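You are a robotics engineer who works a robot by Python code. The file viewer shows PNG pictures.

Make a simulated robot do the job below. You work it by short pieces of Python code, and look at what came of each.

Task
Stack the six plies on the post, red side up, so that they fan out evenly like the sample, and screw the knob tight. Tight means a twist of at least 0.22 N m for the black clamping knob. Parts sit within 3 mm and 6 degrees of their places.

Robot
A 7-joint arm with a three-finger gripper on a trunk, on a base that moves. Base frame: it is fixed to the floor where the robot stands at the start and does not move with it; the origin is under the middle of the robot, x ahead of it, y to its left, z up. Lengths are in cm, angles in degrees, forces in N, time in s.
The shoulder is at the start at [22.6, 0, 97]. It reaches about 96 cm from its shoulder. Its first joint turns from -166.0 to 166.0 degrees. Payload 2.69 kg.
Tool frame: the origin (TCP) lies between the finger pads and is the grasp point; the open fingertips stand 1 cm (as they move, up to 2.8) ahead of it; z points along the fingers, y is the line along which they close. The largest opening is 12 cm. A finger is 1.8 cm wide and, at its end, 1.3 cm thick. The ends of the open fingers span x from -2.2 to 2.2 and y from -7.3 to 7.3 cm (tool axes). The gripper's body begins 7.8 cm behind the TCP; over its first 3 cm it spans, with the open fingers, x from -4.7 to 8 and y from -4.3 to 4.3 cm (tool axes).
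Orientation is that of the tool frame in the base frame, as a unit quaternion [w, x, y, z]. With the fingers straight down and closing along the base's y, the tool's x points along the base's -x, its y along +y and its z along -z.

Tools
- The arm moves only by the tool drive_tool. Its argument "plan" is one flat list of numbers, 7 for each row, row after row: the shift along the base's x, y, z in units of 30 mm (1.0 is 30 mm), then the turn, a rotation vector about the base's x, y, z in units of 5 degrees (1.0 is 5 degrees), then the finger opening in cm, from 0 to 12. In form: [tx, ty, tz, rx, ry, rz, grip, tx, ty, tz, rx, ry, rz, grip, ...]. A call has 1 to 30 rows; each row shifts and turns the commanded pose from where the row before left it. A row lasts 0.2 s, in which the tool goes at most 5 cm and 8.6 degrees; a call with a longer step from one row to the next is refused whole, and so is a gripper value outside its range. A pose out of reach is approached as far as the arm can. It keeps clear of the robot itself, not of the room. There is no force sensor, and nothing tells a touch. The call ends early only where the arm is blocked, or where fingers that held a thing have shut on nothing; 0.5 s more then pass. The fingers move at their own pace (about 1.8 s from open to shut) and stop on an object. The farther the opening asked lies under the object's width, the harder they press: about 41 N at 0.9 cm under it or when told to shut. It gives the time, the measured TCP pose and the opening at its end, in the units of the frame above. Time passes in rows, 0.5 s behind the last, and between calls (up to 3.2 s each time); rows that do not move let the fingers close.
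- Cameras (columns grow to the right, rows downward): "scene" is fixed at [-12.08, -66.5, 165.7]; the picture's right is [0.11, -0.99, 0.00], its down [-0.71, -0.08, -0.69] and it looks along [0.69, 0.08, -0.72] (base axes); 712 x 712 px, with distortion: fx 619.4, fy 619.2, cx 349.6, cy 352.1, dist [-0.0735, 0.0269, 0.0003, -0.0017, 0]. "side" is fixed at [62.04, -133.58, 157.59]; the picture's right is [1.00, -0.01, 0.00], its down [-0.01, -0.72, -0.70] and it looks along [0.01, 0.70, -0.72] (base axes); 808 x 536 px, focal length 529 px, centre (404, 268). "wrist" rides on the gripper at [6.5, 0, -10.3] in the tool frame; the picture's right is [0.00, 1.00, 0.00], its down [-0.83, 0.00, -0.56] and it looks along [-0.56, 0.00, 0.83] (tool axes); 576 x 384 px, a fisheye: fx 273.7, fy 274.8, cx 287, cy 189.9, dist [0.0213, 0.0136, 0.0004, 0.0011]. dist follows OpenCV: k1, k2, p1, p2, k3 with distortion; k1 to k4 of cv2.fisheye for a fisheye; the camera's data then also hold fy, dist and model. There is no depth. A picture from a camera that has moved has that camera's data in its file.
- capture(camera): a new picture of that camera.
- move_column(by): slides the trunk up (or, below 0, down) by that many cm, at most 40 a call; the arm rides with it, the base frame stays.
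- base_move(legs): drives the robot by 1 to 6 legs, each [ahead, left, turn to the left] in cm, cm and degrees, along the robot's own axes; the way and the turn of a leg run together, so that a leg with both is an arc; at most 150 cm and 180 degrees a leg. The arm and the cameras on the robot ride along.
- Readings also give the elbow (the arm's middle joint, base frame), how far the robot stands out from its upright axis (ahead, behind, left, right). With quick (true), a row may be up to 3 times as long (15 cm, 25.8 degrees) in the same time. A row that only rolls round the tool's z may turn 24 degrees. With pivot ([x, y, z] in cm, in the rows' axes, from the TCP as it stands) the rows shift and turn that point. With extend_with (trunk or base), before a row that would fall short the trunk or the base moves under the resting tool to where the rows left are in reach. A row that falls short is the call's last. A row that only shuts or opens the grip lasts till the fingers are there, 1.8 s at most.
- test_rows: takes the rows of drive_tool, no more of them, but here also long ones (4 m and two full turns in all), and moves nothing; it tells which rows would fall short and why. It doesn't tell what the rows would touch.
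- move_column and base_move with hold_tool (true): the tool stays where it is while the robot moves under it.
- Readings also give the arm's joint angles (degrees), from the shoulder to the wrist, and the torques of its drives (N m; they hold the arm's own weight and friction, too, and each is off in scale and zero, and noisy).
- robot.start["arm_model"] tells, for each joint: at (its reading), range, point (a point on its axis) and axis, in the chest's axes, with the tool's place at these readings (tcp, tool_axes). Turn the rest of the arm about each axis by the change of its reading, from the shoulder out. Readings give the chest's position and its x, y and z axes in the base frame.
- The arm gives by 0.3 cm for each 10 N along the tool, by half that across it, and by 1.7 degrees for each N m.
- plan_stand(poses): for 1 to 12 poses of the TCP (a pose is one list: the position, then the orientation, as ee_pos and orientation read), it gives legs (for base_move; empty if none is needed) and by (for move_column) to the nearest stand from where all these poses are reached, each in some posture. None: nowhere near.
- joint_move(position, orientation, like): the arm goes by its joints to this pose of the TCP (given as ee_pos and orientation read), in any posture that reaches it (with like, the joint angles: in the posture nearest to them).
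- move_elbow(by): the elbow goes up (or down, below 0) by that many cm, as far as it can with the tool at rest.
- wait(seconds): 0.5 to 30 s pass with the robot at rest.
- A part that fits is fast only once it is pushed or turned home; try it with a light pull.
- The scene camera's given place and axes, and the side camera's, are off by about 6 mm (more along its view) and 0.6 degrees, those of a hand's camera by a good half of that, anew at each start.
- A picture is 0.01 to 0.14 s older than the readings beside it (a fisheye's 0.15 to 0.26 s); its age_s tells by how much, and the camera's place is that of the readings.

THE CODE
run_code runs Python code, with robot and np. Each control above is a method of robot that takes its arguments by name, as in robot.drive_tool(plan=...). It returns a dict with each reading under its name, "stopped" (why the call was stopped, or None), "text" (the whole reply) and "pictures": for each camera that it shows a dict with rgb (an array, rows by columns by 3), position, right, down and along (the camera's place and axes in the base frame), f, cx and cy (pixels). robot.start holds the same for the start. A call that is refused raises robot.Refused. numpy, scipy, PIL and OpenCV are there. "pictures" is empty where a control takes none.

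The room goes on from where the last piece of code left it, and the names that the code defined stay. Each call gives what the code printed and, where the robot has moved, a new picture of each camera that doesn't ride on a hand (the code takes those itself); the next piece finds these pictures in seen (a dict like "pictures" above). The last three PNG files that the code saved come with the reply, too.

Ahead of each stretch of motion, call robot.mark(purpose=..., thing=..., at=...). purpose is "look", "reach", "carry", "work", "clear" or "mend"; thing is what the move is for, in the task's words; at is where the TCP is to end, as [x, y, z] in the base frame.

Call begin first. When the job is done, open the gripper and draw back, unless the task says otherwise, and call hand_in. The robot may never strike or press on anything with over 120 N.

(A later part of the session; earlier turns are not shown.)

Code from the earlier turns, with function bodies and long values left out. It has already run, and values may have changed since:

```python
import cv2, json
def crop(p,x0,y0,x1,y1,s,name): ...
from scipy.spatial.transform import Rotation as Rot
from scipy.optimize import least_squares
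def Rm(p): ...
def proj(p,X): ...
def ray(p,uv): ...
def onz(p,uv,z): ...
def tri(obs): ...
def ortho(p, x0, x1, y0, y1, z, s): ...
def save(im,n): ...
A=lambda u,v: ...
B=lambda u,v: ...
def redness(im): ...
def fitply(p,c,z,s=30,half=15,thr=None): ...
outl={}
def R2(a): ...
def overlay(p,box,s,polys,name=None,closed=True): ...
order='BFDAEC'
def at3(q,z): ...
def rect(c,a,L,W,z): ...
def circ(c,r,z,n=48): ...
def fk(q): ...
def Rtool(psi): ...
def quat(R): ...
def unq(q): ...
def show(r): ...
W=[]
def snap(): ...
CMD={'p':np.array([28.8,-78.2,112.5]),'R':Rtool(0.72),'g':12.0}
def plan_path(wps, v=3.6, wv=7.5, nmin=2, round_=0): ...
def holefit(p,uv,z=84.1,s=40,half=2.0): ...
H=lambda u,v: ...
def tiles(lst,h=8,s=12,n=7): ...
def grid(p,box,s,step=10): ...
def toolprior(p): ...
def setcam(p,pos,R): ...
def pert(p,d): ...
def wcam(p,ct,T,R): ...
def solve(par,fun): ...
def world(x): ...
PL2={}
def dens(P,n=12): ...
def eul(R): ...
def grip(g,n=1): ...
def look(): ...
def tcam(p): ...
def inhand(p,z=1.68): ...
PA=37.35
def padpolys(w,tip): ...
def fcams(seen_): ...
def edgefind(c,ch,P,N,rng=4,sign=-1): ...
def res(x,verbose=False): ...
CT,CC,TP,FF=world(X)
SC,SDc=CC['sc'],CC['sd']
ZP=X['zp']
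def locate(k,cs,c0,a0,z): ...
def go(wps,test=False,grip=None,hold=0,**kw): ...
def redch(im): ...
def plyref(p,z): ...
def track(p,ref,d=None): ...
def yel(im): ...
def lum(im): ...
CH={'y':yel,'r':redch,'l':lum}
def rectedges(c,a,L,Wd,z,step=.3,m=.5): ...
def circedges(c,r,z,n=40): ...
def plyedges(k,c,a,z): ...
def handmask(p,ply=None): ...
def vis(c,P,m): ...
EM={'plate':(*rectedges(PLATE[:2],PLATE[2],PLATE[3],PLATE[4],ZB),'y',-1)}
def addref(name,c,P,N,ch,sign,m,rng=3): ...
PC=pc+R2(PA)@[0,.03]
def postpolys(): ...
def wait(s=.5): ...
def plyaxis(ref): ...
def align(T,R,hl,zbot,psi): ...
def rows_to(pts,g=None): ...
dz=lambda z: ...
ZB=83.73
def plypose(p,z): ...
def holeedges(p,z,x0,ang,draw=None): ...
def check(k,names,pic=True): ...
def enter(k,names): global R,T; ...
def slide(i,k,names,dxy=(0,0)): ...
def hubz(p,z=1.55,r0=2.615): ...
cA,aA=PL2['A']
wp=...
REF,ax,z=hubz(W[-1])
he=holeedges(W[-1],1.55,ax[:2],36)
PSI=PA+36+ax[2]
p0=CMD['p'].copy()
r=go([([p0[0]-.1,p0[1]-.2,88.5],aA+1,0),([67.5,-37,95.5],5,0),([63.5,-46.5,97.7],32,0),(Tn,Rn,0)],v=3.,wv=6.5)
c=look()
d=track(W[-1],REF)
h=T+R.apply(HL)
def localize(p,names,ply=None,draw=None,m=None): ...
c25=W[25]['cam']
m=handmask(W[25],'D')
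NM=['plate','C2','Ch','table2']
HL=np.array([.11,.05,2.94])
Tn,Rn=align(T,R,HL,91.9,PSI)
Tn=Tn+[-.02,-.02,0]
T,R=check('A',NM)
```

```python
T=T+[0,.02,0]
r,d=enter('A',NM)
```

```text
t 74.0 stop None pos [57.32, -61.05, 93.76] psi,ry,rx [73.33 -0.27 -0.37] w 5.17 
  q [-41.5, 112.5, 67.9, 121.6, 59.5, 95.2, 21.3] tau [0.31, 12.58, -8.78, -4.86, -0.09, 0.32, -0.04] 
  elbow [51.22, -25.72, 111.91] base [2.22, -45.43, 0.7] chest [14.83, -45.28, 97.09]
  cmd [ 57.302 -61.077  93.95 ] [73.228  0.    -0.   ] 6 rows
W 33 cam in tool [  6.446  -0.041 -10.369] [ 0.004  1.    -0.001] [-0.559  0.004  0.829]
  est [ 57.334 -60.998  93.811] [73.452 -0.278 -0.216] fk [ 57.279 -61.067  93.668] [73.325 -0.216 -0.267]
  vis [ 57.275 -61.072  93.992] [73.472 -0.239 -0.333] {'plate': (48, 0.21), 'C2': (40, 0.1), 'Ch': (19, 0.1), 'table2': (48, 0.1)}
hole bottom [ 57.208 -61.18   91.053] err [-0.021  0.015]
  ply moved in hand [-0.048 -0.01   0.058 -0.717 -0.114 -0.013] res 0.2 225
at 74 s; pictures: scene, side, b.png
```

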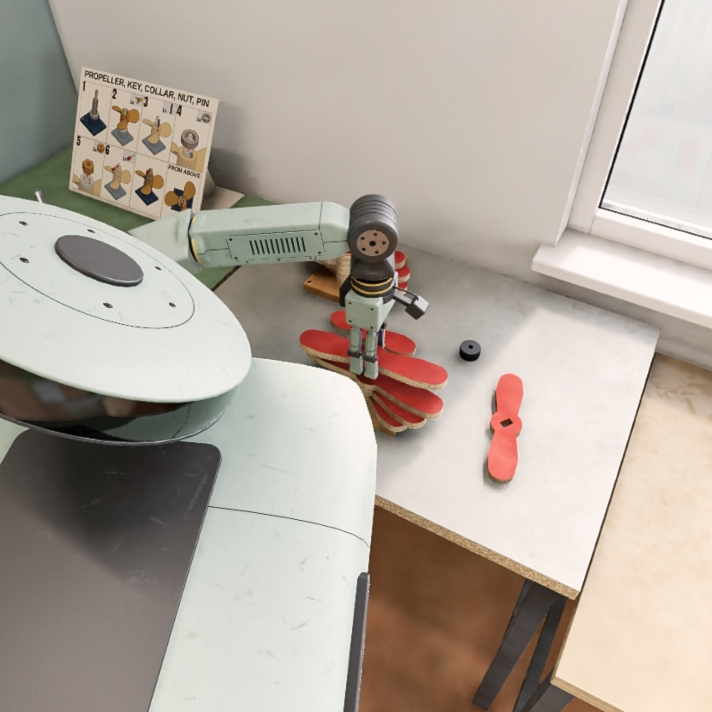

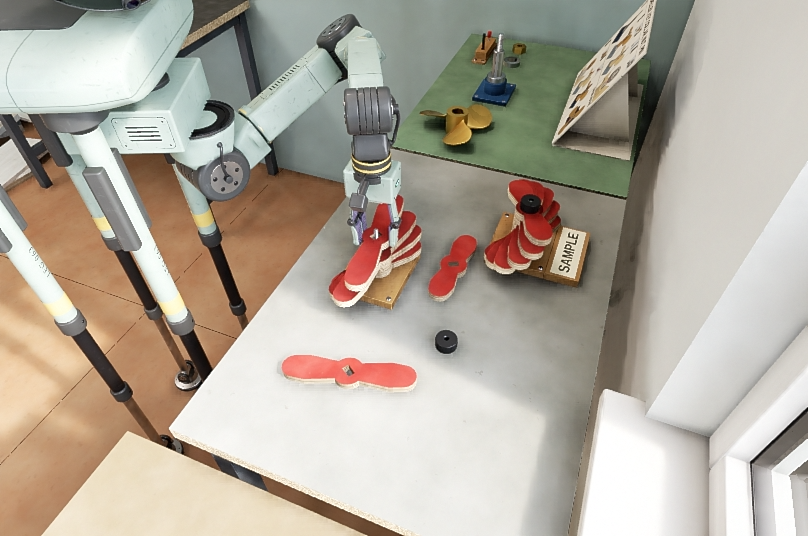

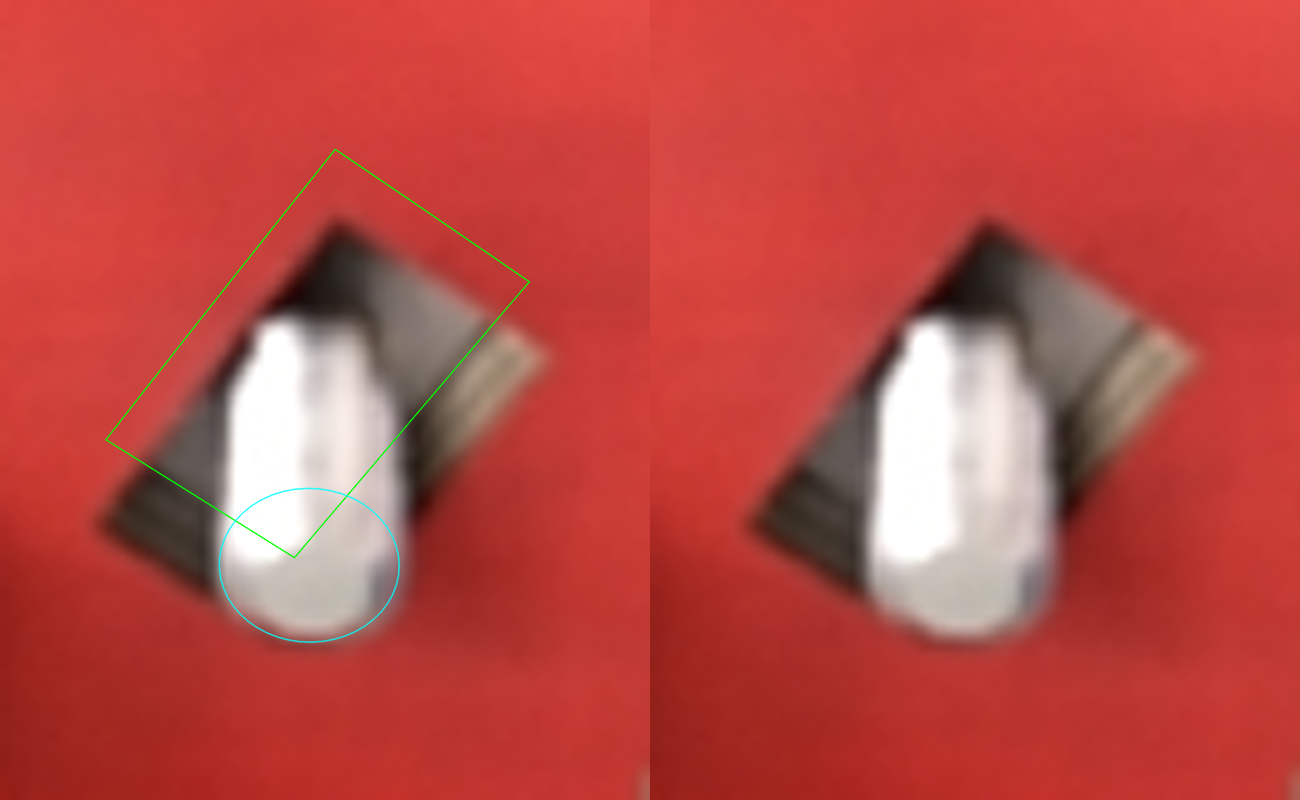

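```python
slide(3,'A',NM)
robot.mark(purpose='clear',thing='fourth ply',at=[57.3,-61.1,97])
grip(7.0)
cE,aE=PL2['E']; p0=CMD['p'].copy()
robot.mark(purpose='reach',thing='fifth ply',at=[float(cE[0]),float(cE[1]),84.9])
wp=[([p0[0],p0[1]-.1,94.5],PSI-4,7),([p0[0]-.5,p0[1]-2.5,97.8],PSI-14,7),([53.4,-81,95],4,7),([cE[0]+.02,cE[1]+.1,88.5],aE,7),([*cE,87],aE,7)]
go(wp)
c=look(); ref,ax,z=hubz(W[-1],3.8,2.65); print(ax[0]-(z-3.8)*.48)
T,R=W[-1]['fk']; c=wcam(W[-1],CT,T+dz(.2),R); print(holefit(c,proj(c,[*cE,ZP]),ZP),cE)
overlay(c,(0,0,576,384),2,[at3(outl[k]@R2(PL2[k][1]).T+PL2[k][0],ZP) for k in 'EC'],'a.png')
```

```text
t 75.2 stop None pos [57.38, -61.13, 90.9] psi,ry,rx [73.33 -0.14 -0.18] w 5.17 
  q [-41.3, 110.8, 71.2, 124.0, 62.5, 92.8, 20.4] tau [0.43, 11.72, -7.84, -3.94, -0.01, -0.05, 0.03] 
  elbow [51.81, -25.21, 111.05] base [2.22, -45.43, 0.7] chest [14.82, -45.28, 97.11]
  cmd [ 57.302 -61.077  90.85 ] [73.228  0.    -0.   ] 5 rows
W 34 cam in tool [  6.361   0.105 -10.375] [0.005 1.    0.002] [-0.558  0.001  0.83 ]
  est [ 57.349 -61.032  90.947] [73.472 -0.222 -0.121] fk [ 57.309 -61.105  90.756] [73.366 -0.124 -0.128]
  vis [ 57.303 -61.065  91.163] [73.362 -0.166 -0.231] {'plate': (44, 0.36), 'C2': (40, 0.1), 'Ch': (19, 0.19), 'table2': (52, 0.11)}
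hole bottom [ 57.232 -61.168  88.223] err [0.005 0.01 ]
  ply moved in hand [ 0.003 -0.026  0.086 -0.937 -0.436 -0.077] res 0.19 172
t 76.0 stop None pos [57.33, -60.9, 90.67] psi,ry,rx [73.33 -0.14 -0.18] w 6.94 
  q [-41.4, 110.8, 71.3, 124.1, 62.7, 92.7, 20.4] tau [0.03, 12.17, -8.91, -4.22, 0.04, 0.01, -0.05] 
  elbow [51.85, -25.33, 110.72] base [2.22, -45.43, 0.7] chest [14.83, -45.28, 97.1]
t 79.4 stop None pos [52.92, -84.28, 86.76] psi,ry,rx [-6.88  0.23  0.01] w 6.94 
  q [1.4, 102.8, 80.3, 104.0, 75.0, 96.0, 80.4] tau [-0.32, 16.51, -10.81, -2.51, -0.02, 0.03, -0.08] 
  elbow [59.93, -49.24, 105.35] base [2.22, -45.43, 0.7] chest [14.82, -45.28, 97.1]
  cmd [ 52.798 -84.354  87.   ] [-7.36  0.   -0.  ] 15 rows
W 35 cam in tool [  6.597  -0.018 -10.324] [ 0.005  1.    -0.   ] [-0.556  0.003  0.831]
  est [ 52.881 -84.266  86.777] [-6.736  0.186  0.017] fk [ 52.746 -84.342  86.696] [-7.036  0.17  -0.026]
  ply in tool: centre, angle, edge, hub r [-0.1    0.002  0.403  1.491  0.132  2.658]
  z by hub 3.7573011918045545 by reading 3.4516345092061584 tip -11.500254799553884
-0.0792236919911002
(array([285.2  , 152.771]), array([ 52.761, -84.369]), np.float64(-54.61524359366087), array([1.197, 1.994]), np.float64(2.394483173076923)) [ 52.798 -84.354]
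at 79 s; pictures: scene, side, a.png
```

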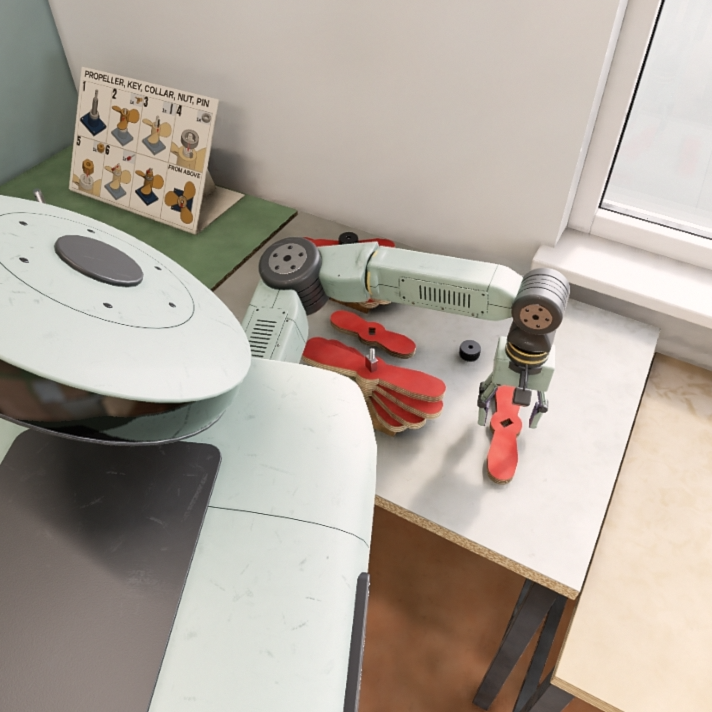

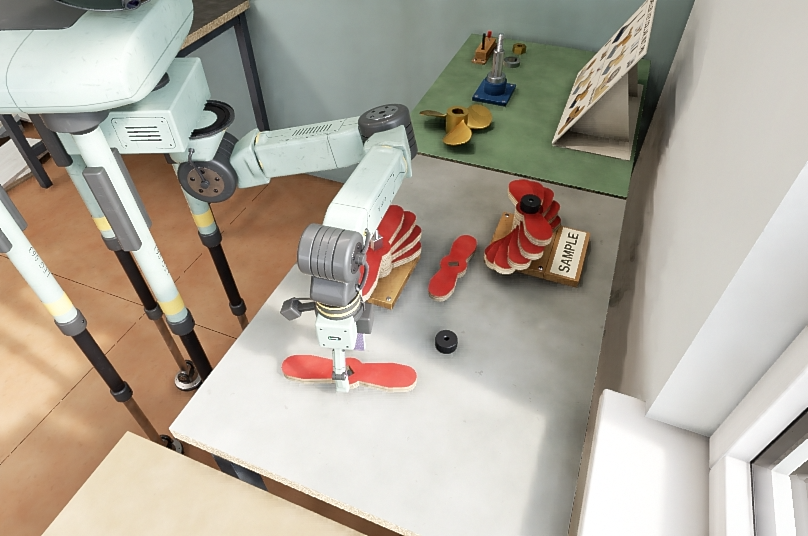

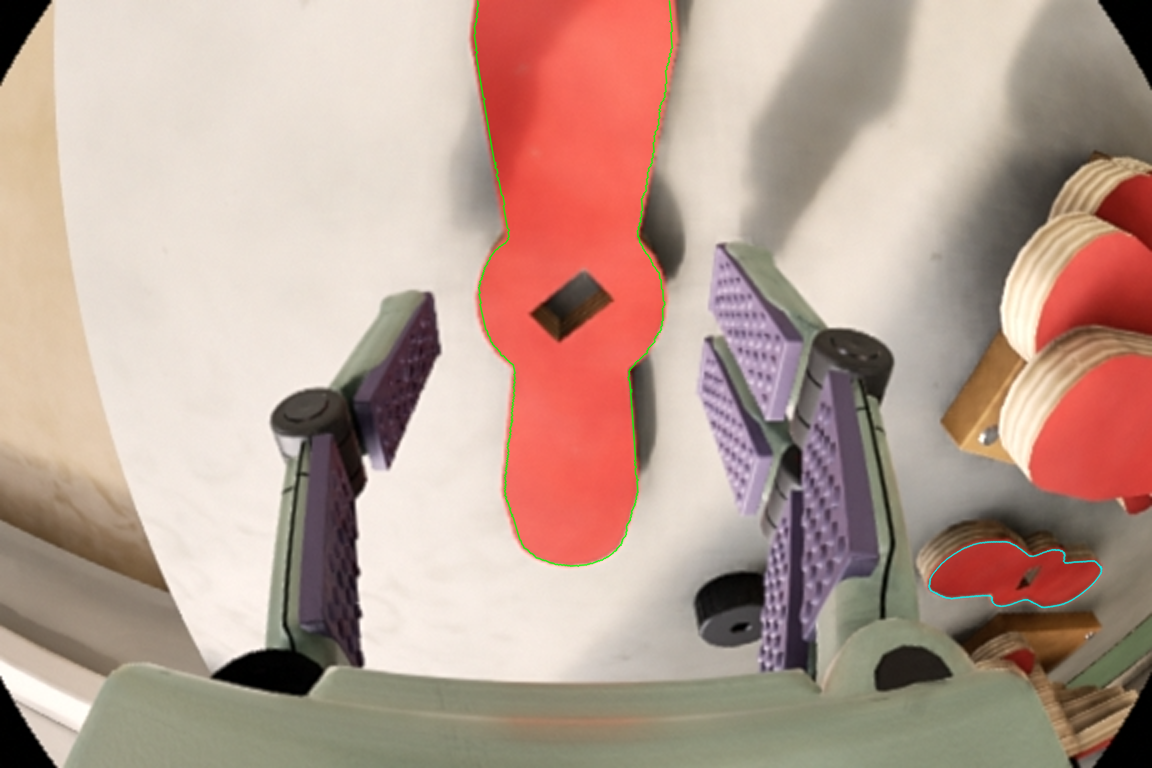

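```python
go([([*CMD['p'][:2],85.05],aE,7)],v=1.6)
r=grip(0.); c=look(); assert 5<r['gripper_width']<5.35
REF,ax,z=hubz(W[-1]); he=holeedges(W[-1],1.55,ax[:2],48); IG=len(W)-1
robot.mark(purpose='carry',thing='fifth ply',at=[57.25,-61.2,92.3])
HL=np.array([he[0],he[1],2.95]); PSI=PA+48+ax[2]; Tn,Rn=align(T,R,HL,94.35,PSI); p0=CMD['p'].copy()
r=go([([p0[0],p0[1],88.5],aE+1,0),([53,-83,95],12,0),([54.5,-76,97.8],42,0),(Tn,Rn,0)],v=3.,wv=6.5)
wait(); c=look(); d=track(W[-1],REF); hubz(W[-1],r0=2.603)
T,R=localize(W[-1],NM,'E','a.png'); h=T+R.apply(HL); print(h,(h[:2]-PC)@R2(PA),np.ptp(outl['E'][:,0])/2)
```

```text
t 80.4 stop None pos [52.98, -84.34, 84.83] psi,ry,rx [-6.88  0.35 -0.09] w 6.94 
  q [1.2, 101.4, 82.0, 104.9, 76.7, 94.5, 80.2] tau [-0.01, 17.2, -11.22, -2.15, -0.07, 0.06, -0.08] 
  elbow [60.04, -49.09, 104.67] base [2.22, -45.43, 0.7] chest [14.83, -45.28, 97.1]
  cmd [ 52.798 -84.354  85.05 ] [-7.36  0.   -0.  ] 3 rows
t 81.6 stop None pos [52.98, -84.33, 84.86] psi,ry,rx [-7.22  0.12 -0.11] w 5.16 
  q [1.1, 101.4, 82.0, 104.9, 76.7, 94.5, 80.6] tau [0.33, 16.87, -10.72, -2.49, -0.02, 0.11, -0.07] 
  elbow [60.04, -49.08, 104.78] base [2.22, -45.43, 0.7] chest [14.83, -45.28, 97.1]
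W 36 cam in tool [  6.53    0.05  -10.338] [ 0.002  1.    -0.   ] [-0.555  0.001  0.832]
  est [ 52.967 -84.295  84.877] [-7.162  0.136 -0.101] fk [ 52.924 -84.312  84.743] [-7.286  0.22  -0.086]
  ply in tool: centre, angle, edge, hub r [0.137 0.07  0.08  1.475 0.131 2.647]
  z by hub 1.4135517916608311 by reading 1.552055302048018 tip -11.297168521055054
  hole edges [ 0.094  0.041 48.158 -0.052] 92 92
t 85.7 stop None pos [57.44, -61.03, 97.2] psi,ry,rx [85.7  -0.09  0.24] w 5.16 
  q [-39.8, 112.8, 63.9, 117.6, 57.4, 100.6, 8.8] tau [0.51, 13.04, -8.75, -5.39, 0.02, 0.15, -0.03] 
  elbow [51.73, -26.55, 112.37] base [2.22, -45.43, 0.7] chest [14.92, -45.21, 96.99]
  cmd [ 57.283 -61.089  97.3  ] [85.43  0.   -0.  ] 18 rows
t 86.2 stop None pos [57.44, -61.03, 97.21] psi,ry,rx [85.54 -0.01  0.32] w 5.16 
  q [-39.8, 112.8, 63.9, 117.6, 57.4, 100.6, 8.8] tau [0.24, 12.41, -8.98, -4.96, -0.04, 0.05, -0.03] 
  elbow [51.73, -26.55, 112.37] base [2.22, -45.43, 0.7] chest [14.92, -45.2, 96.99]
W 37 cam in tool [  6.473   0.015 -10.317] [0.006 1.    0.002] [-0.555  0.002  0.832]
  est [ 57.425 -61.017  97.217] [85.71  -0.067  0.309] fk [ 57.398 -61.112  97.166] [85.681 -0.075  0.242]
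  ply moved in hand [-0.105 -0.027  0.076 -1.485 -0.127  0.014] res 0.31 207
  ply in tool: centre, angle, edge, hub r [0.121 0.03  0.826 1.385 0.157 2.638]
  z by hub 1.3980504536456841 by reading 13.891939609591759 tip -11.17128467738778
  vis [ 57.36  -61.12   97.252] [85.694 -0.092  0.19 ] {'plate': (38, 0.45), 'C2': (40, 0.1), 'Ch': (19, 0.11), 'table2': (22, 0.1)}
[ 57.317 -61.2    94.302] [ 0.053 -0.067] 11.239633879200797
at 86 s; pictures: scene, side, a.png
```

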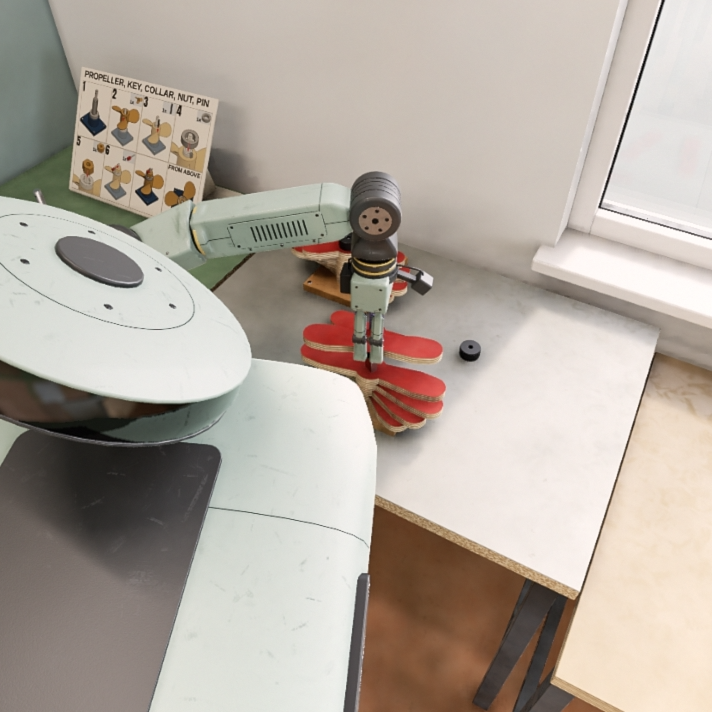

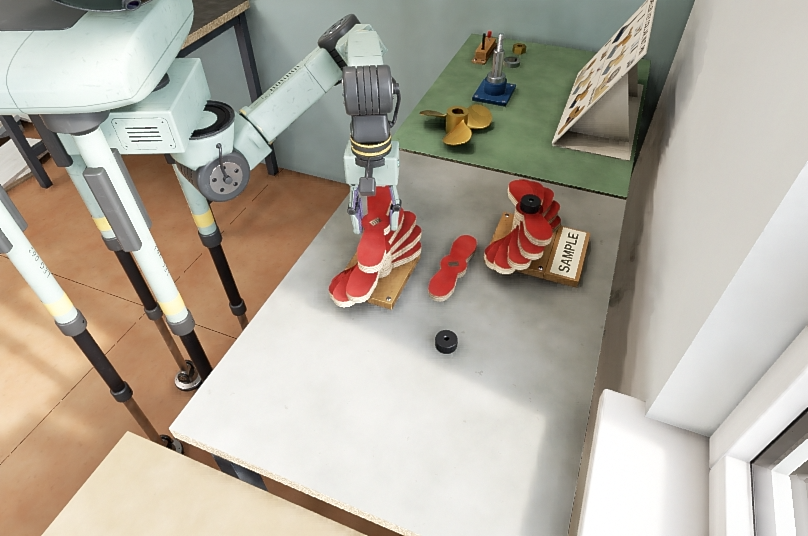

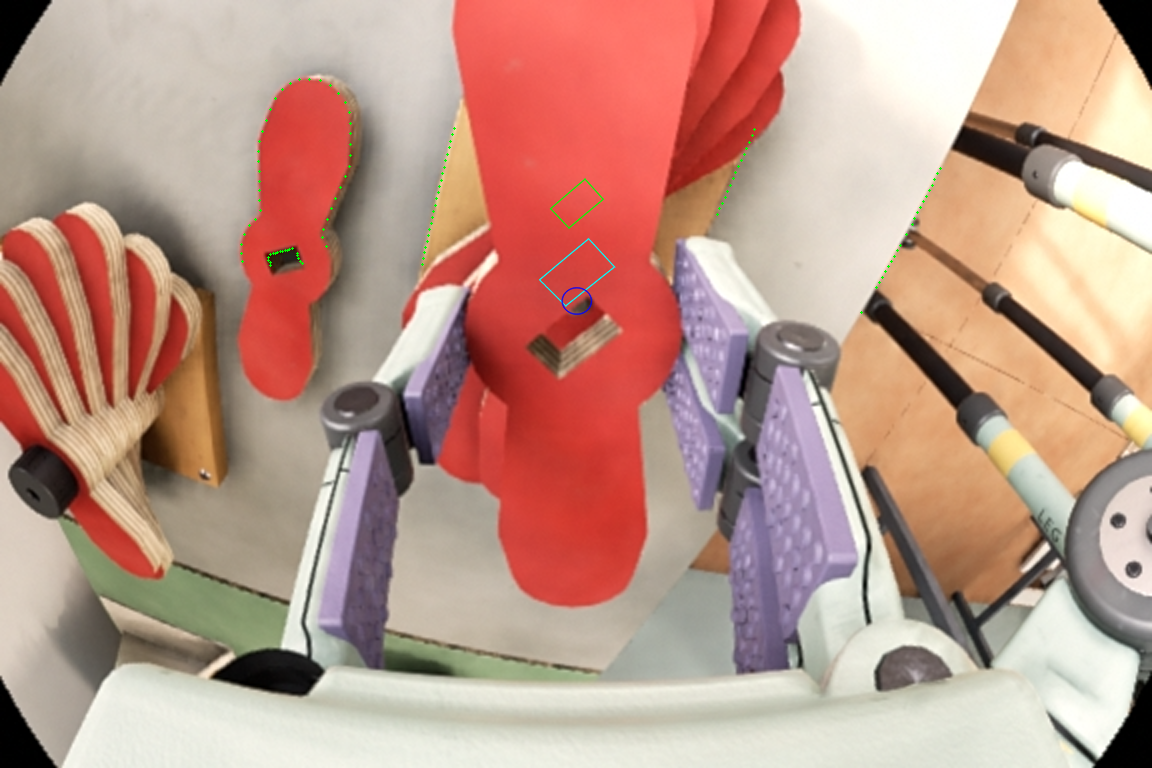

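```python
HL=np.array([.11,.045,2.91])
Tn,Rn=align(T,R,HL,91.9,PSI); Tn=Tn+[-.02,0,0]
rows_to([(Tn+dz(z),Rn) for z in(1.9,1.2,.5,.1,0)])
wait(); T,R=check('E',NM); IE=len(W)-1
```

```text
t 87.5 stop None pos [57.35, -61.03, 94.74] psi,ry,rx [85.54  0.01 -0.16] w 5.16 
  q [-40.3, 111.0, 66.0, 120.4, 59.7, 98.2, 8.2] tau [-0.25, 12.31, -8.96, -4.54, 0.1, -0.04, -0.06] 
  elbow [52.02, -25.86, 111.19] base [2.22, -45.43, 0.7] chest [14.92, -45.2, 96.99]
  cmd [ 57.268 -61.073  94.81 ] [85.43  0.   -0.  ] 5 rows
t 88.0 stop None pos [57.35, -61.02, 94.74] psi,ry,rx [85.54  0.01 -0.16] w 5.16 
  q [-40.3, 111.0, 66.0, 120.4, 59.7, 98.2, 8.2] tau [0.08, 12.95, -9.22, -4.89, 0.0, 0.03, -0.04] 
  elbow [51.88, -25.93, 111.25] base [2.22, -45.43, 0.7] chest [14.92, -45.2, 96.99]
W 38 cam in tool [  6.533  -0.077 -10.332] [0.005 1.    0.004] [-0.556 -0.001  0.832]
  est [ 57.394 -61.038  94.757] [85.678 -0.119 -0.161] fk [ 57.351 -61.11   94.705] [85.58  -0.159 -0.197]
  vis [ 57.288 -61.094  94.775] [85.686 -0.15  -0.26 ] {'plate': (35, 0.4), 'C2': (40, 0.1), 'Ch': (19, 0.2), 'table2': (29, 0.1)}
hole bottom [ 57.243 -61.214  91.866] err [-0.014 -0.033]
at 88 s; pictures: scene, side, b.png
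```

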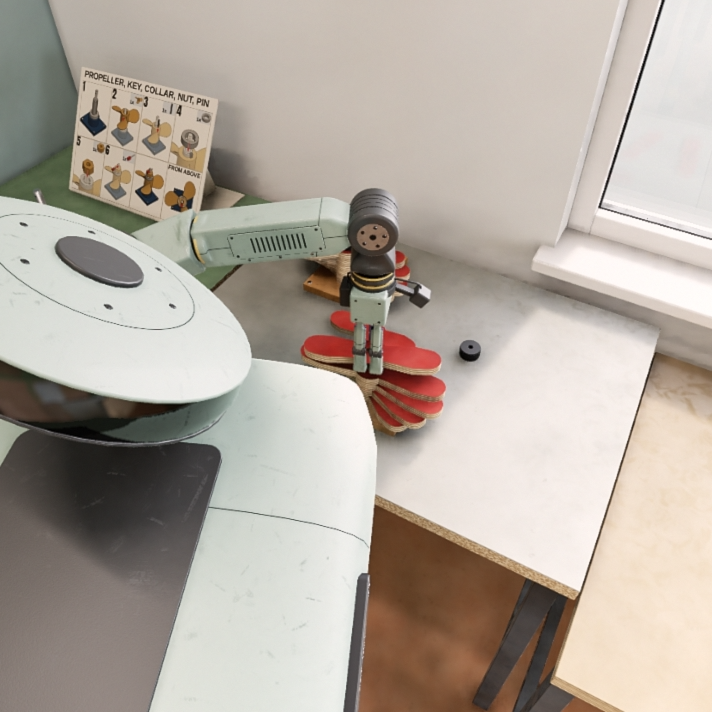

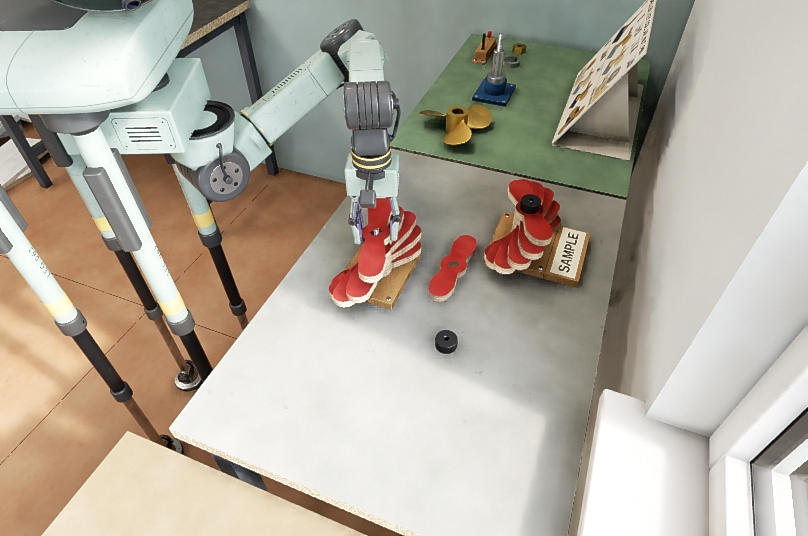

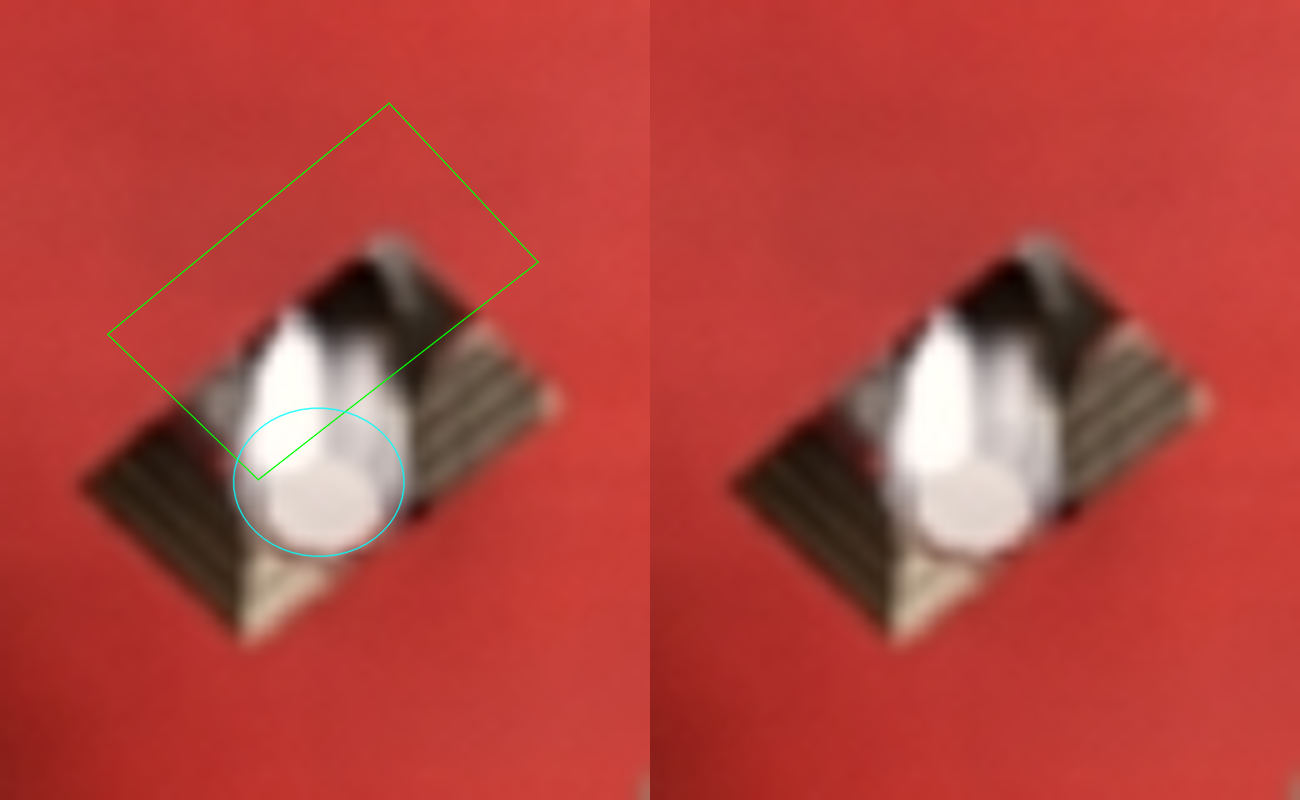

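```python
r,d=enter('E',NM)
# sample pose and room round ply C
sk,_=tri([(SC,A(392,137)),(SDc,B(845,201)),(W[37]['cam'],H(31,494)),(W[31]['cam'],H(117,573))]); print(sk,_)
SAMP=sk[:2]
cC,aC=PL2['C']
for nm,cc,n in(('sample',SAMP,6),('stack',PC,5)):
    for i,k in enumerate(order[:n]):
        q=(outl[k]@R2(PA+12*i).T+cc-cC)@R2(aC); out=[]
        for hw in(1.4,2.8,8,9.5):
            s=np.abs(q[:,0])<hw; out.append(round(float(np.abs(q[s,1]).min()),1) if s.any() else None)
        print(nm,k,'ztop',round(ZB+1.4*i+1.4,1),out)
overlay(W[IE]['cam'],(0,0,288,300),4,[at3(outl[k]@R2(PA+12*i).T+SAMP,ZB+1.4*(i+1)) for i,k in enumerate(order)],'a.png')
```

```text
t 89.4 stop None pos [57.27, -60.9, 93.71] psi,ry,rx [85.54 -0.16 -0.17] w 5.16 
  q [-40.5, 110.4, 66.8, 121.4, 60.5, 97.4, 7.9] tau [0.23, 12.72, -8.78, -4.72, -0.06, 0.11, -0.09] 
  elbow [51.78, -25.77, 110.71] base [2.22, -45.43, 0.7] chest [14.92, -45.2, 96.99]
  cmd [ 57.28 -61.06  93.92] [85.43  0.   -0.  ] 6 rows
W 39 cam in tool [  6.657  -0.046 -10.432] [ 0.005  1.    -0.   ] [-0.556  0.003  0.831]
  est [ 57.27  -60.973  93.78 ] [85.692 -0.158 -0.136] fk [ 57.285 -61.067  93.821] [85.616 -0.145 -0.268]
  vis [ 57.257 -61.05   93.983] [85.682 -0.152 -0.281] {'plate': (36, 0.39), 'C2': (40, 0.1), 'Ch': (19, 0.19), 'table2': (32, 0.09)}
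hole bottom [ 57.211 -61.17   91.074] err [-0.013  0.021]
  ply moved in hand [-0.065 -0.028  0.089 -1.021 -0.324 -0.004] res 0.39 195
[ 86.812 -53.837  94.088] [array([ 0.3, -0.2]), array([0., 0.]), array([ 0.5, -0.6]), array([0.2, 0.7])]
sample B ztop 85.1 [None, 6.7, 4.8, 4.8]
sample F ztop 86.5 [6.1, 5.9, 5.9, 5.9]
sample D ztop 87.9 [7.9, 7.8, 7.8, 7.8]
sample A ztop 89.3 [10.2, 9.7, 9.2, 9.2]
sample E ztop 90.7 [None, 11.9, 10.1, 9.6]
sample C ztop 92.1 [None, None, 10.8, 9.9]
stack B ztop 85.1 [7.2, 7.2, 7.2, 7.2]
stack F ztop 86.5 [8.3, 8.3, 8.3, 8.3]
stack D ztop 87.9 [10.1, 10.1, 10.1, 10.1]
stack A ztop 89.3 [11.7, 11.6, 10.1, 10.1]
stack E ztop 90.7 [12.9, 12.6, 10.2, 10.2]
at 89 s; pictures: scene, side, b.png, a.png
```

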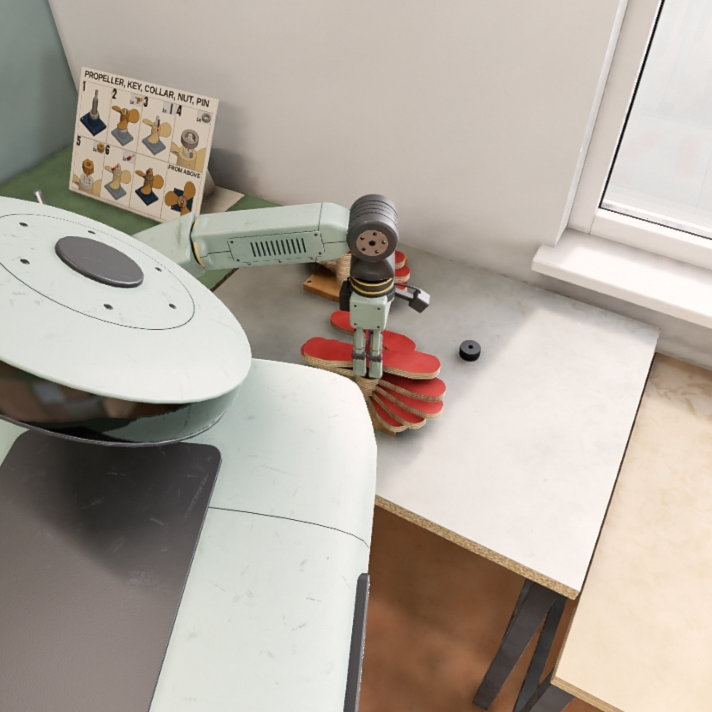

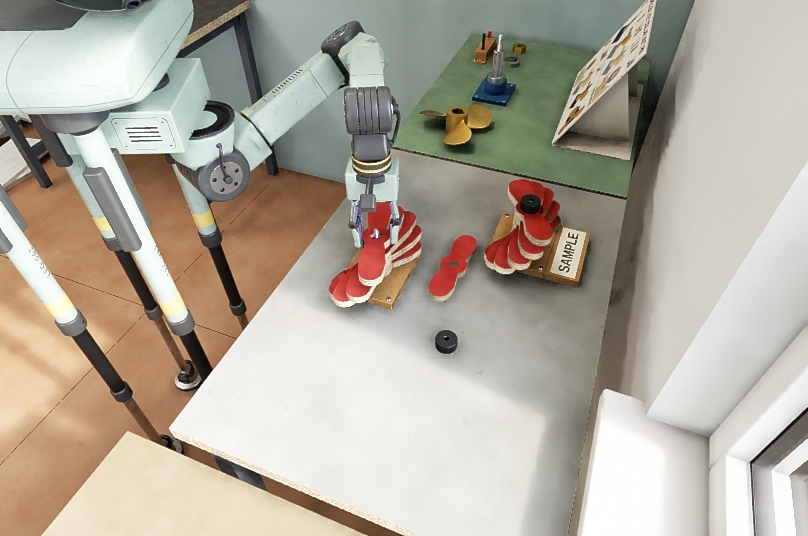

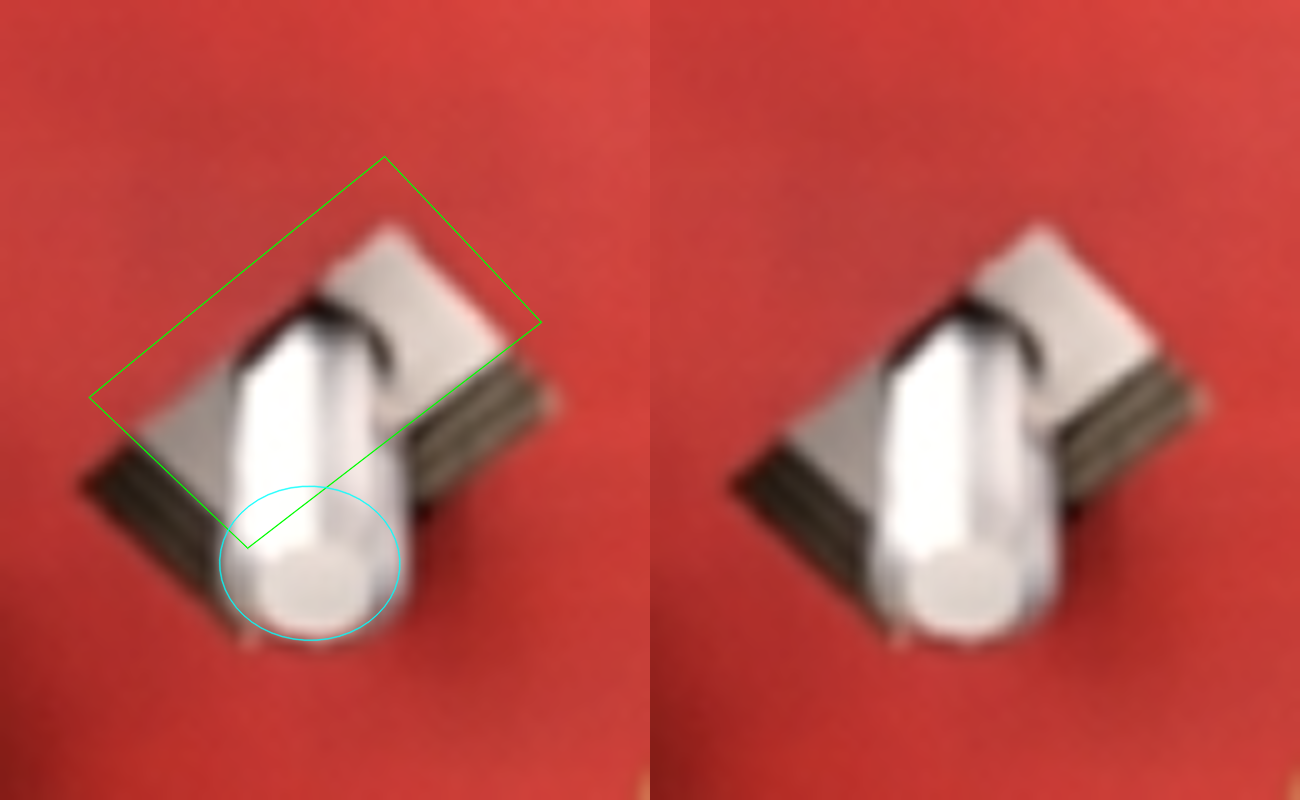

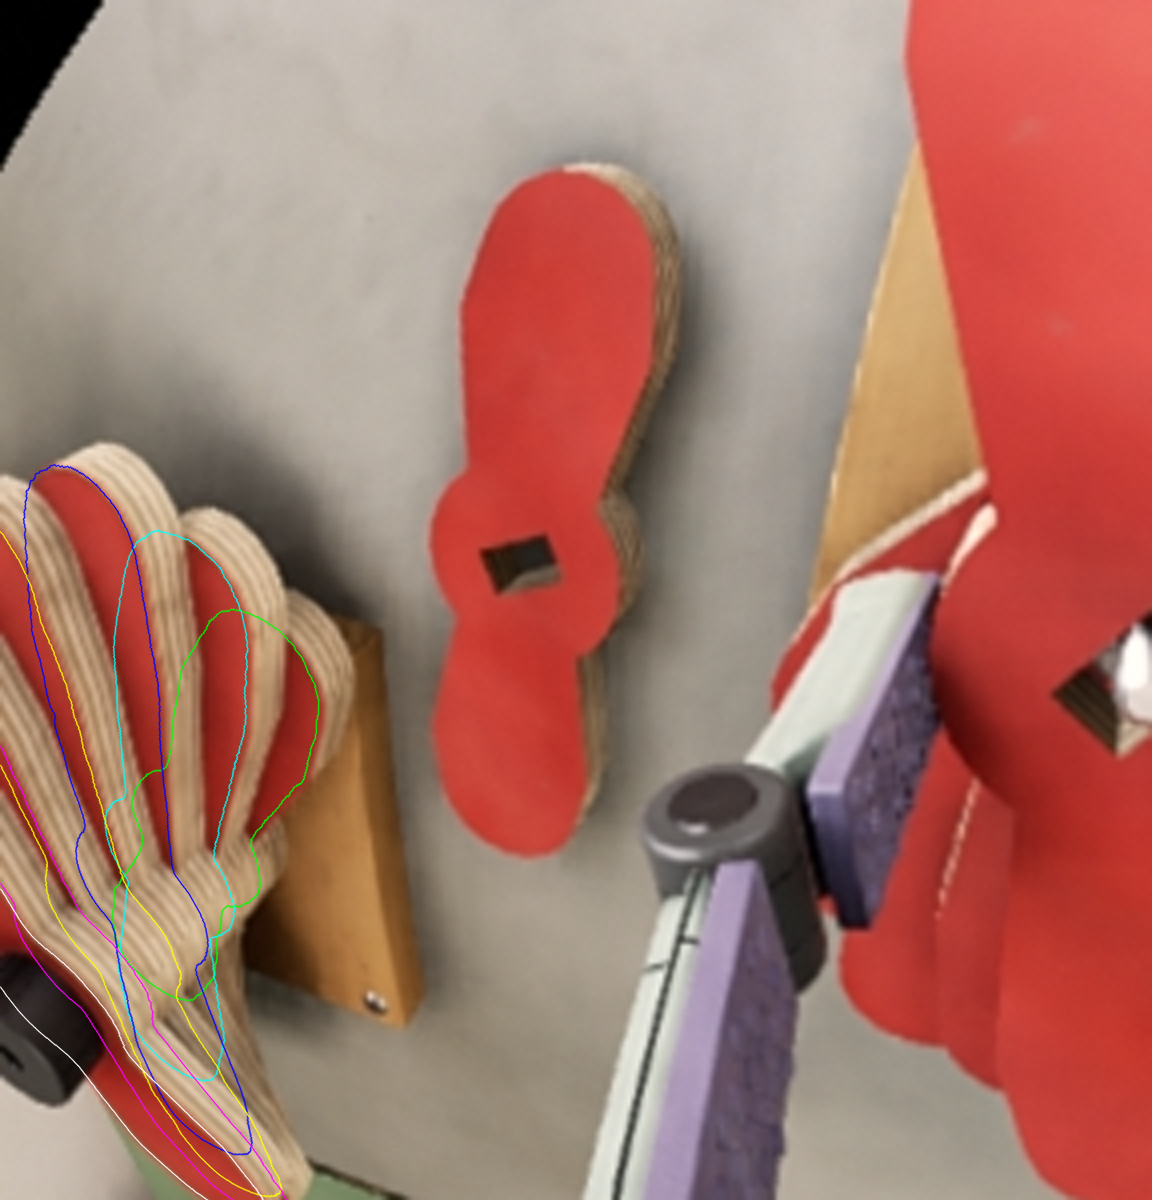

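```python
d_=ray(tcam(W[-1]),np.array([[160.,205],[178,200]])); print(CT['position']+d_*((1.15-CT['position'][0])/d_[:,:1]))
slide(4,'E',NM)
robot.mark(purpose='clear',thing='fifth ply',at=[57.3,-61.1,97])
grip(6.4)
p0=CMD['p'].copy()
robot.mark(purpose='reach',thing='sixth ply',at=[float(cC[0]),float(cC[1]),84.9])
wp=[([p0[0]+.05,p0[1],95.8],PSI-1,6.4),([p0[0]+2.2,p0[1]+.2,98],PSI-4,6.4),([cC[0]-2.5,cC[1]-.2,96.5],aC+4,6.4),([cC[0]-.05,cC[1],92],aC,6.4),([*cC,87],aC,6.4)]
go(wp,v=3.)
c=look(); ref,ax,z=hubz(W[-1],3.8,2.63); print(ax[0]-(z-3.8)*.48)
T,R=W[-1]['fk']; c=wcam(W[-1],CT,T+dz(.2),R); print(holefit(c,proj(c,[*cC,ZP]),ZP),cC)
overlay(c,(0,0,576,384),2,[at3(outl[k]@R2(PL2[k][1]).T+PL2[k][0],ZP) for k in 'C'],'a.png')
```

```text
[[ 1.15  -4.357 -2.782]
 [ 1.15  -3.762 -2.473]]
t 90.3 stop None pos [57.34, -61.02, 92.3] psi,ry,rx [85.46 -0.07 -0.25] w 5.16 
  q [-40.6, 109.4, 68.5, 122.9, 62.1, 96.0, 7.5] tau [-0.15, 12.05, -7.92, -3.59, -0.35, 0.89, -0.04] 
  elbow [52.14, -25.61, 110.41] base [2.22, -45.44, 0.6] chest [14.9, -45.21, 97.0]
  cmd [ 57.28 -61.06  92.22] [85.43  0.   -0.  ] 3 rows
W 40 cam in tool [  6.536   0.141 -10.253] [0.004 1.    0.003] [-0.556  0.     0.831]
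  est [ 57.269 -61.026  92.28 ] [85.585 -0.148 -0.218] fk [ 57.263 -61.077  92.211] [85.582 -0.122 -0.301]
  vis [ 57.239 -61.062  92.605] [85.664 -0.17  -0.344] {'plate': (38, 0.29), 'C2': (40, 0.18), 'Ch': (19, 0.2), 'table2': (35, 0.1)}
hole bottom [ 57.194 -61.186  89.696] err [-0.036  0.019]
  ply moved in hand [-0.27  -0.023  0.028 -3.648  0.602  0.268] res 0.38 176
t 90.8 stop None pos [57.28, -60.96, 92.16] psi,ry,rx [85.7  -0.17  0.16] w 6.34 
  q [-40.3, 109.6, 68.8, 122.8, 62.1, 96.3, 7.4] tau [0.09, 13.3, -9.06, -4.13, -0.02, 0.05, -0.05] 
  elbow [52.5, -25.65, 110.34] base [2.21, -45.43, 0.7] chest [14.91, -45.19, 96.98]
t 93.4 stop None pos [72.21, -60.1, 86.87] psi,ry,rx [63.34  0.12  0.2 ] w 6.34 
  q [-33.7, 103.0, 81.1, 100.4, 75.5, 96.4, 48.8] tau [0.4, 17.09, -10.73, -2.74, 0.04, 0.03, 0.0] 
  elbow [55.94, -28.38, 105.9] base [2.22, -45.43, 0.7] chest [14.92, -45.2, 97.01]
  cmd [ 72.097 -59.985  87.   ] [63.508  0.    -0.   ] 11 rows
W 41 cam in tool [  6.355  -0.123 -10.274] [ 0.004  1.    -0.002] [-0.557  0.004  0.83 ]
  est [ 72.282 -60.043  86.864] [63.451  0.142  0.276] fk [ 72.238 -60.053  86.814] [63.358  0.107  0.195]
  ply in tool: centre, angle, edge, hub r [ 0.01   0.159 -0.073  1.329  0.189  2.613]
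  z by hub 3.8882751793839994 by reading 3.5389339906802064 tip -9.07982958527673
-0.03228572579513349
(array([288.484, 150.27 ]), array([ 72.061, -60.029]), np.float64(3.93357640988832), array([1.216, 1.992]), np.float64(2.427829014227642)) [ 72.097 -59.985]
at 93 s; pictures: scene, side, a.png
```

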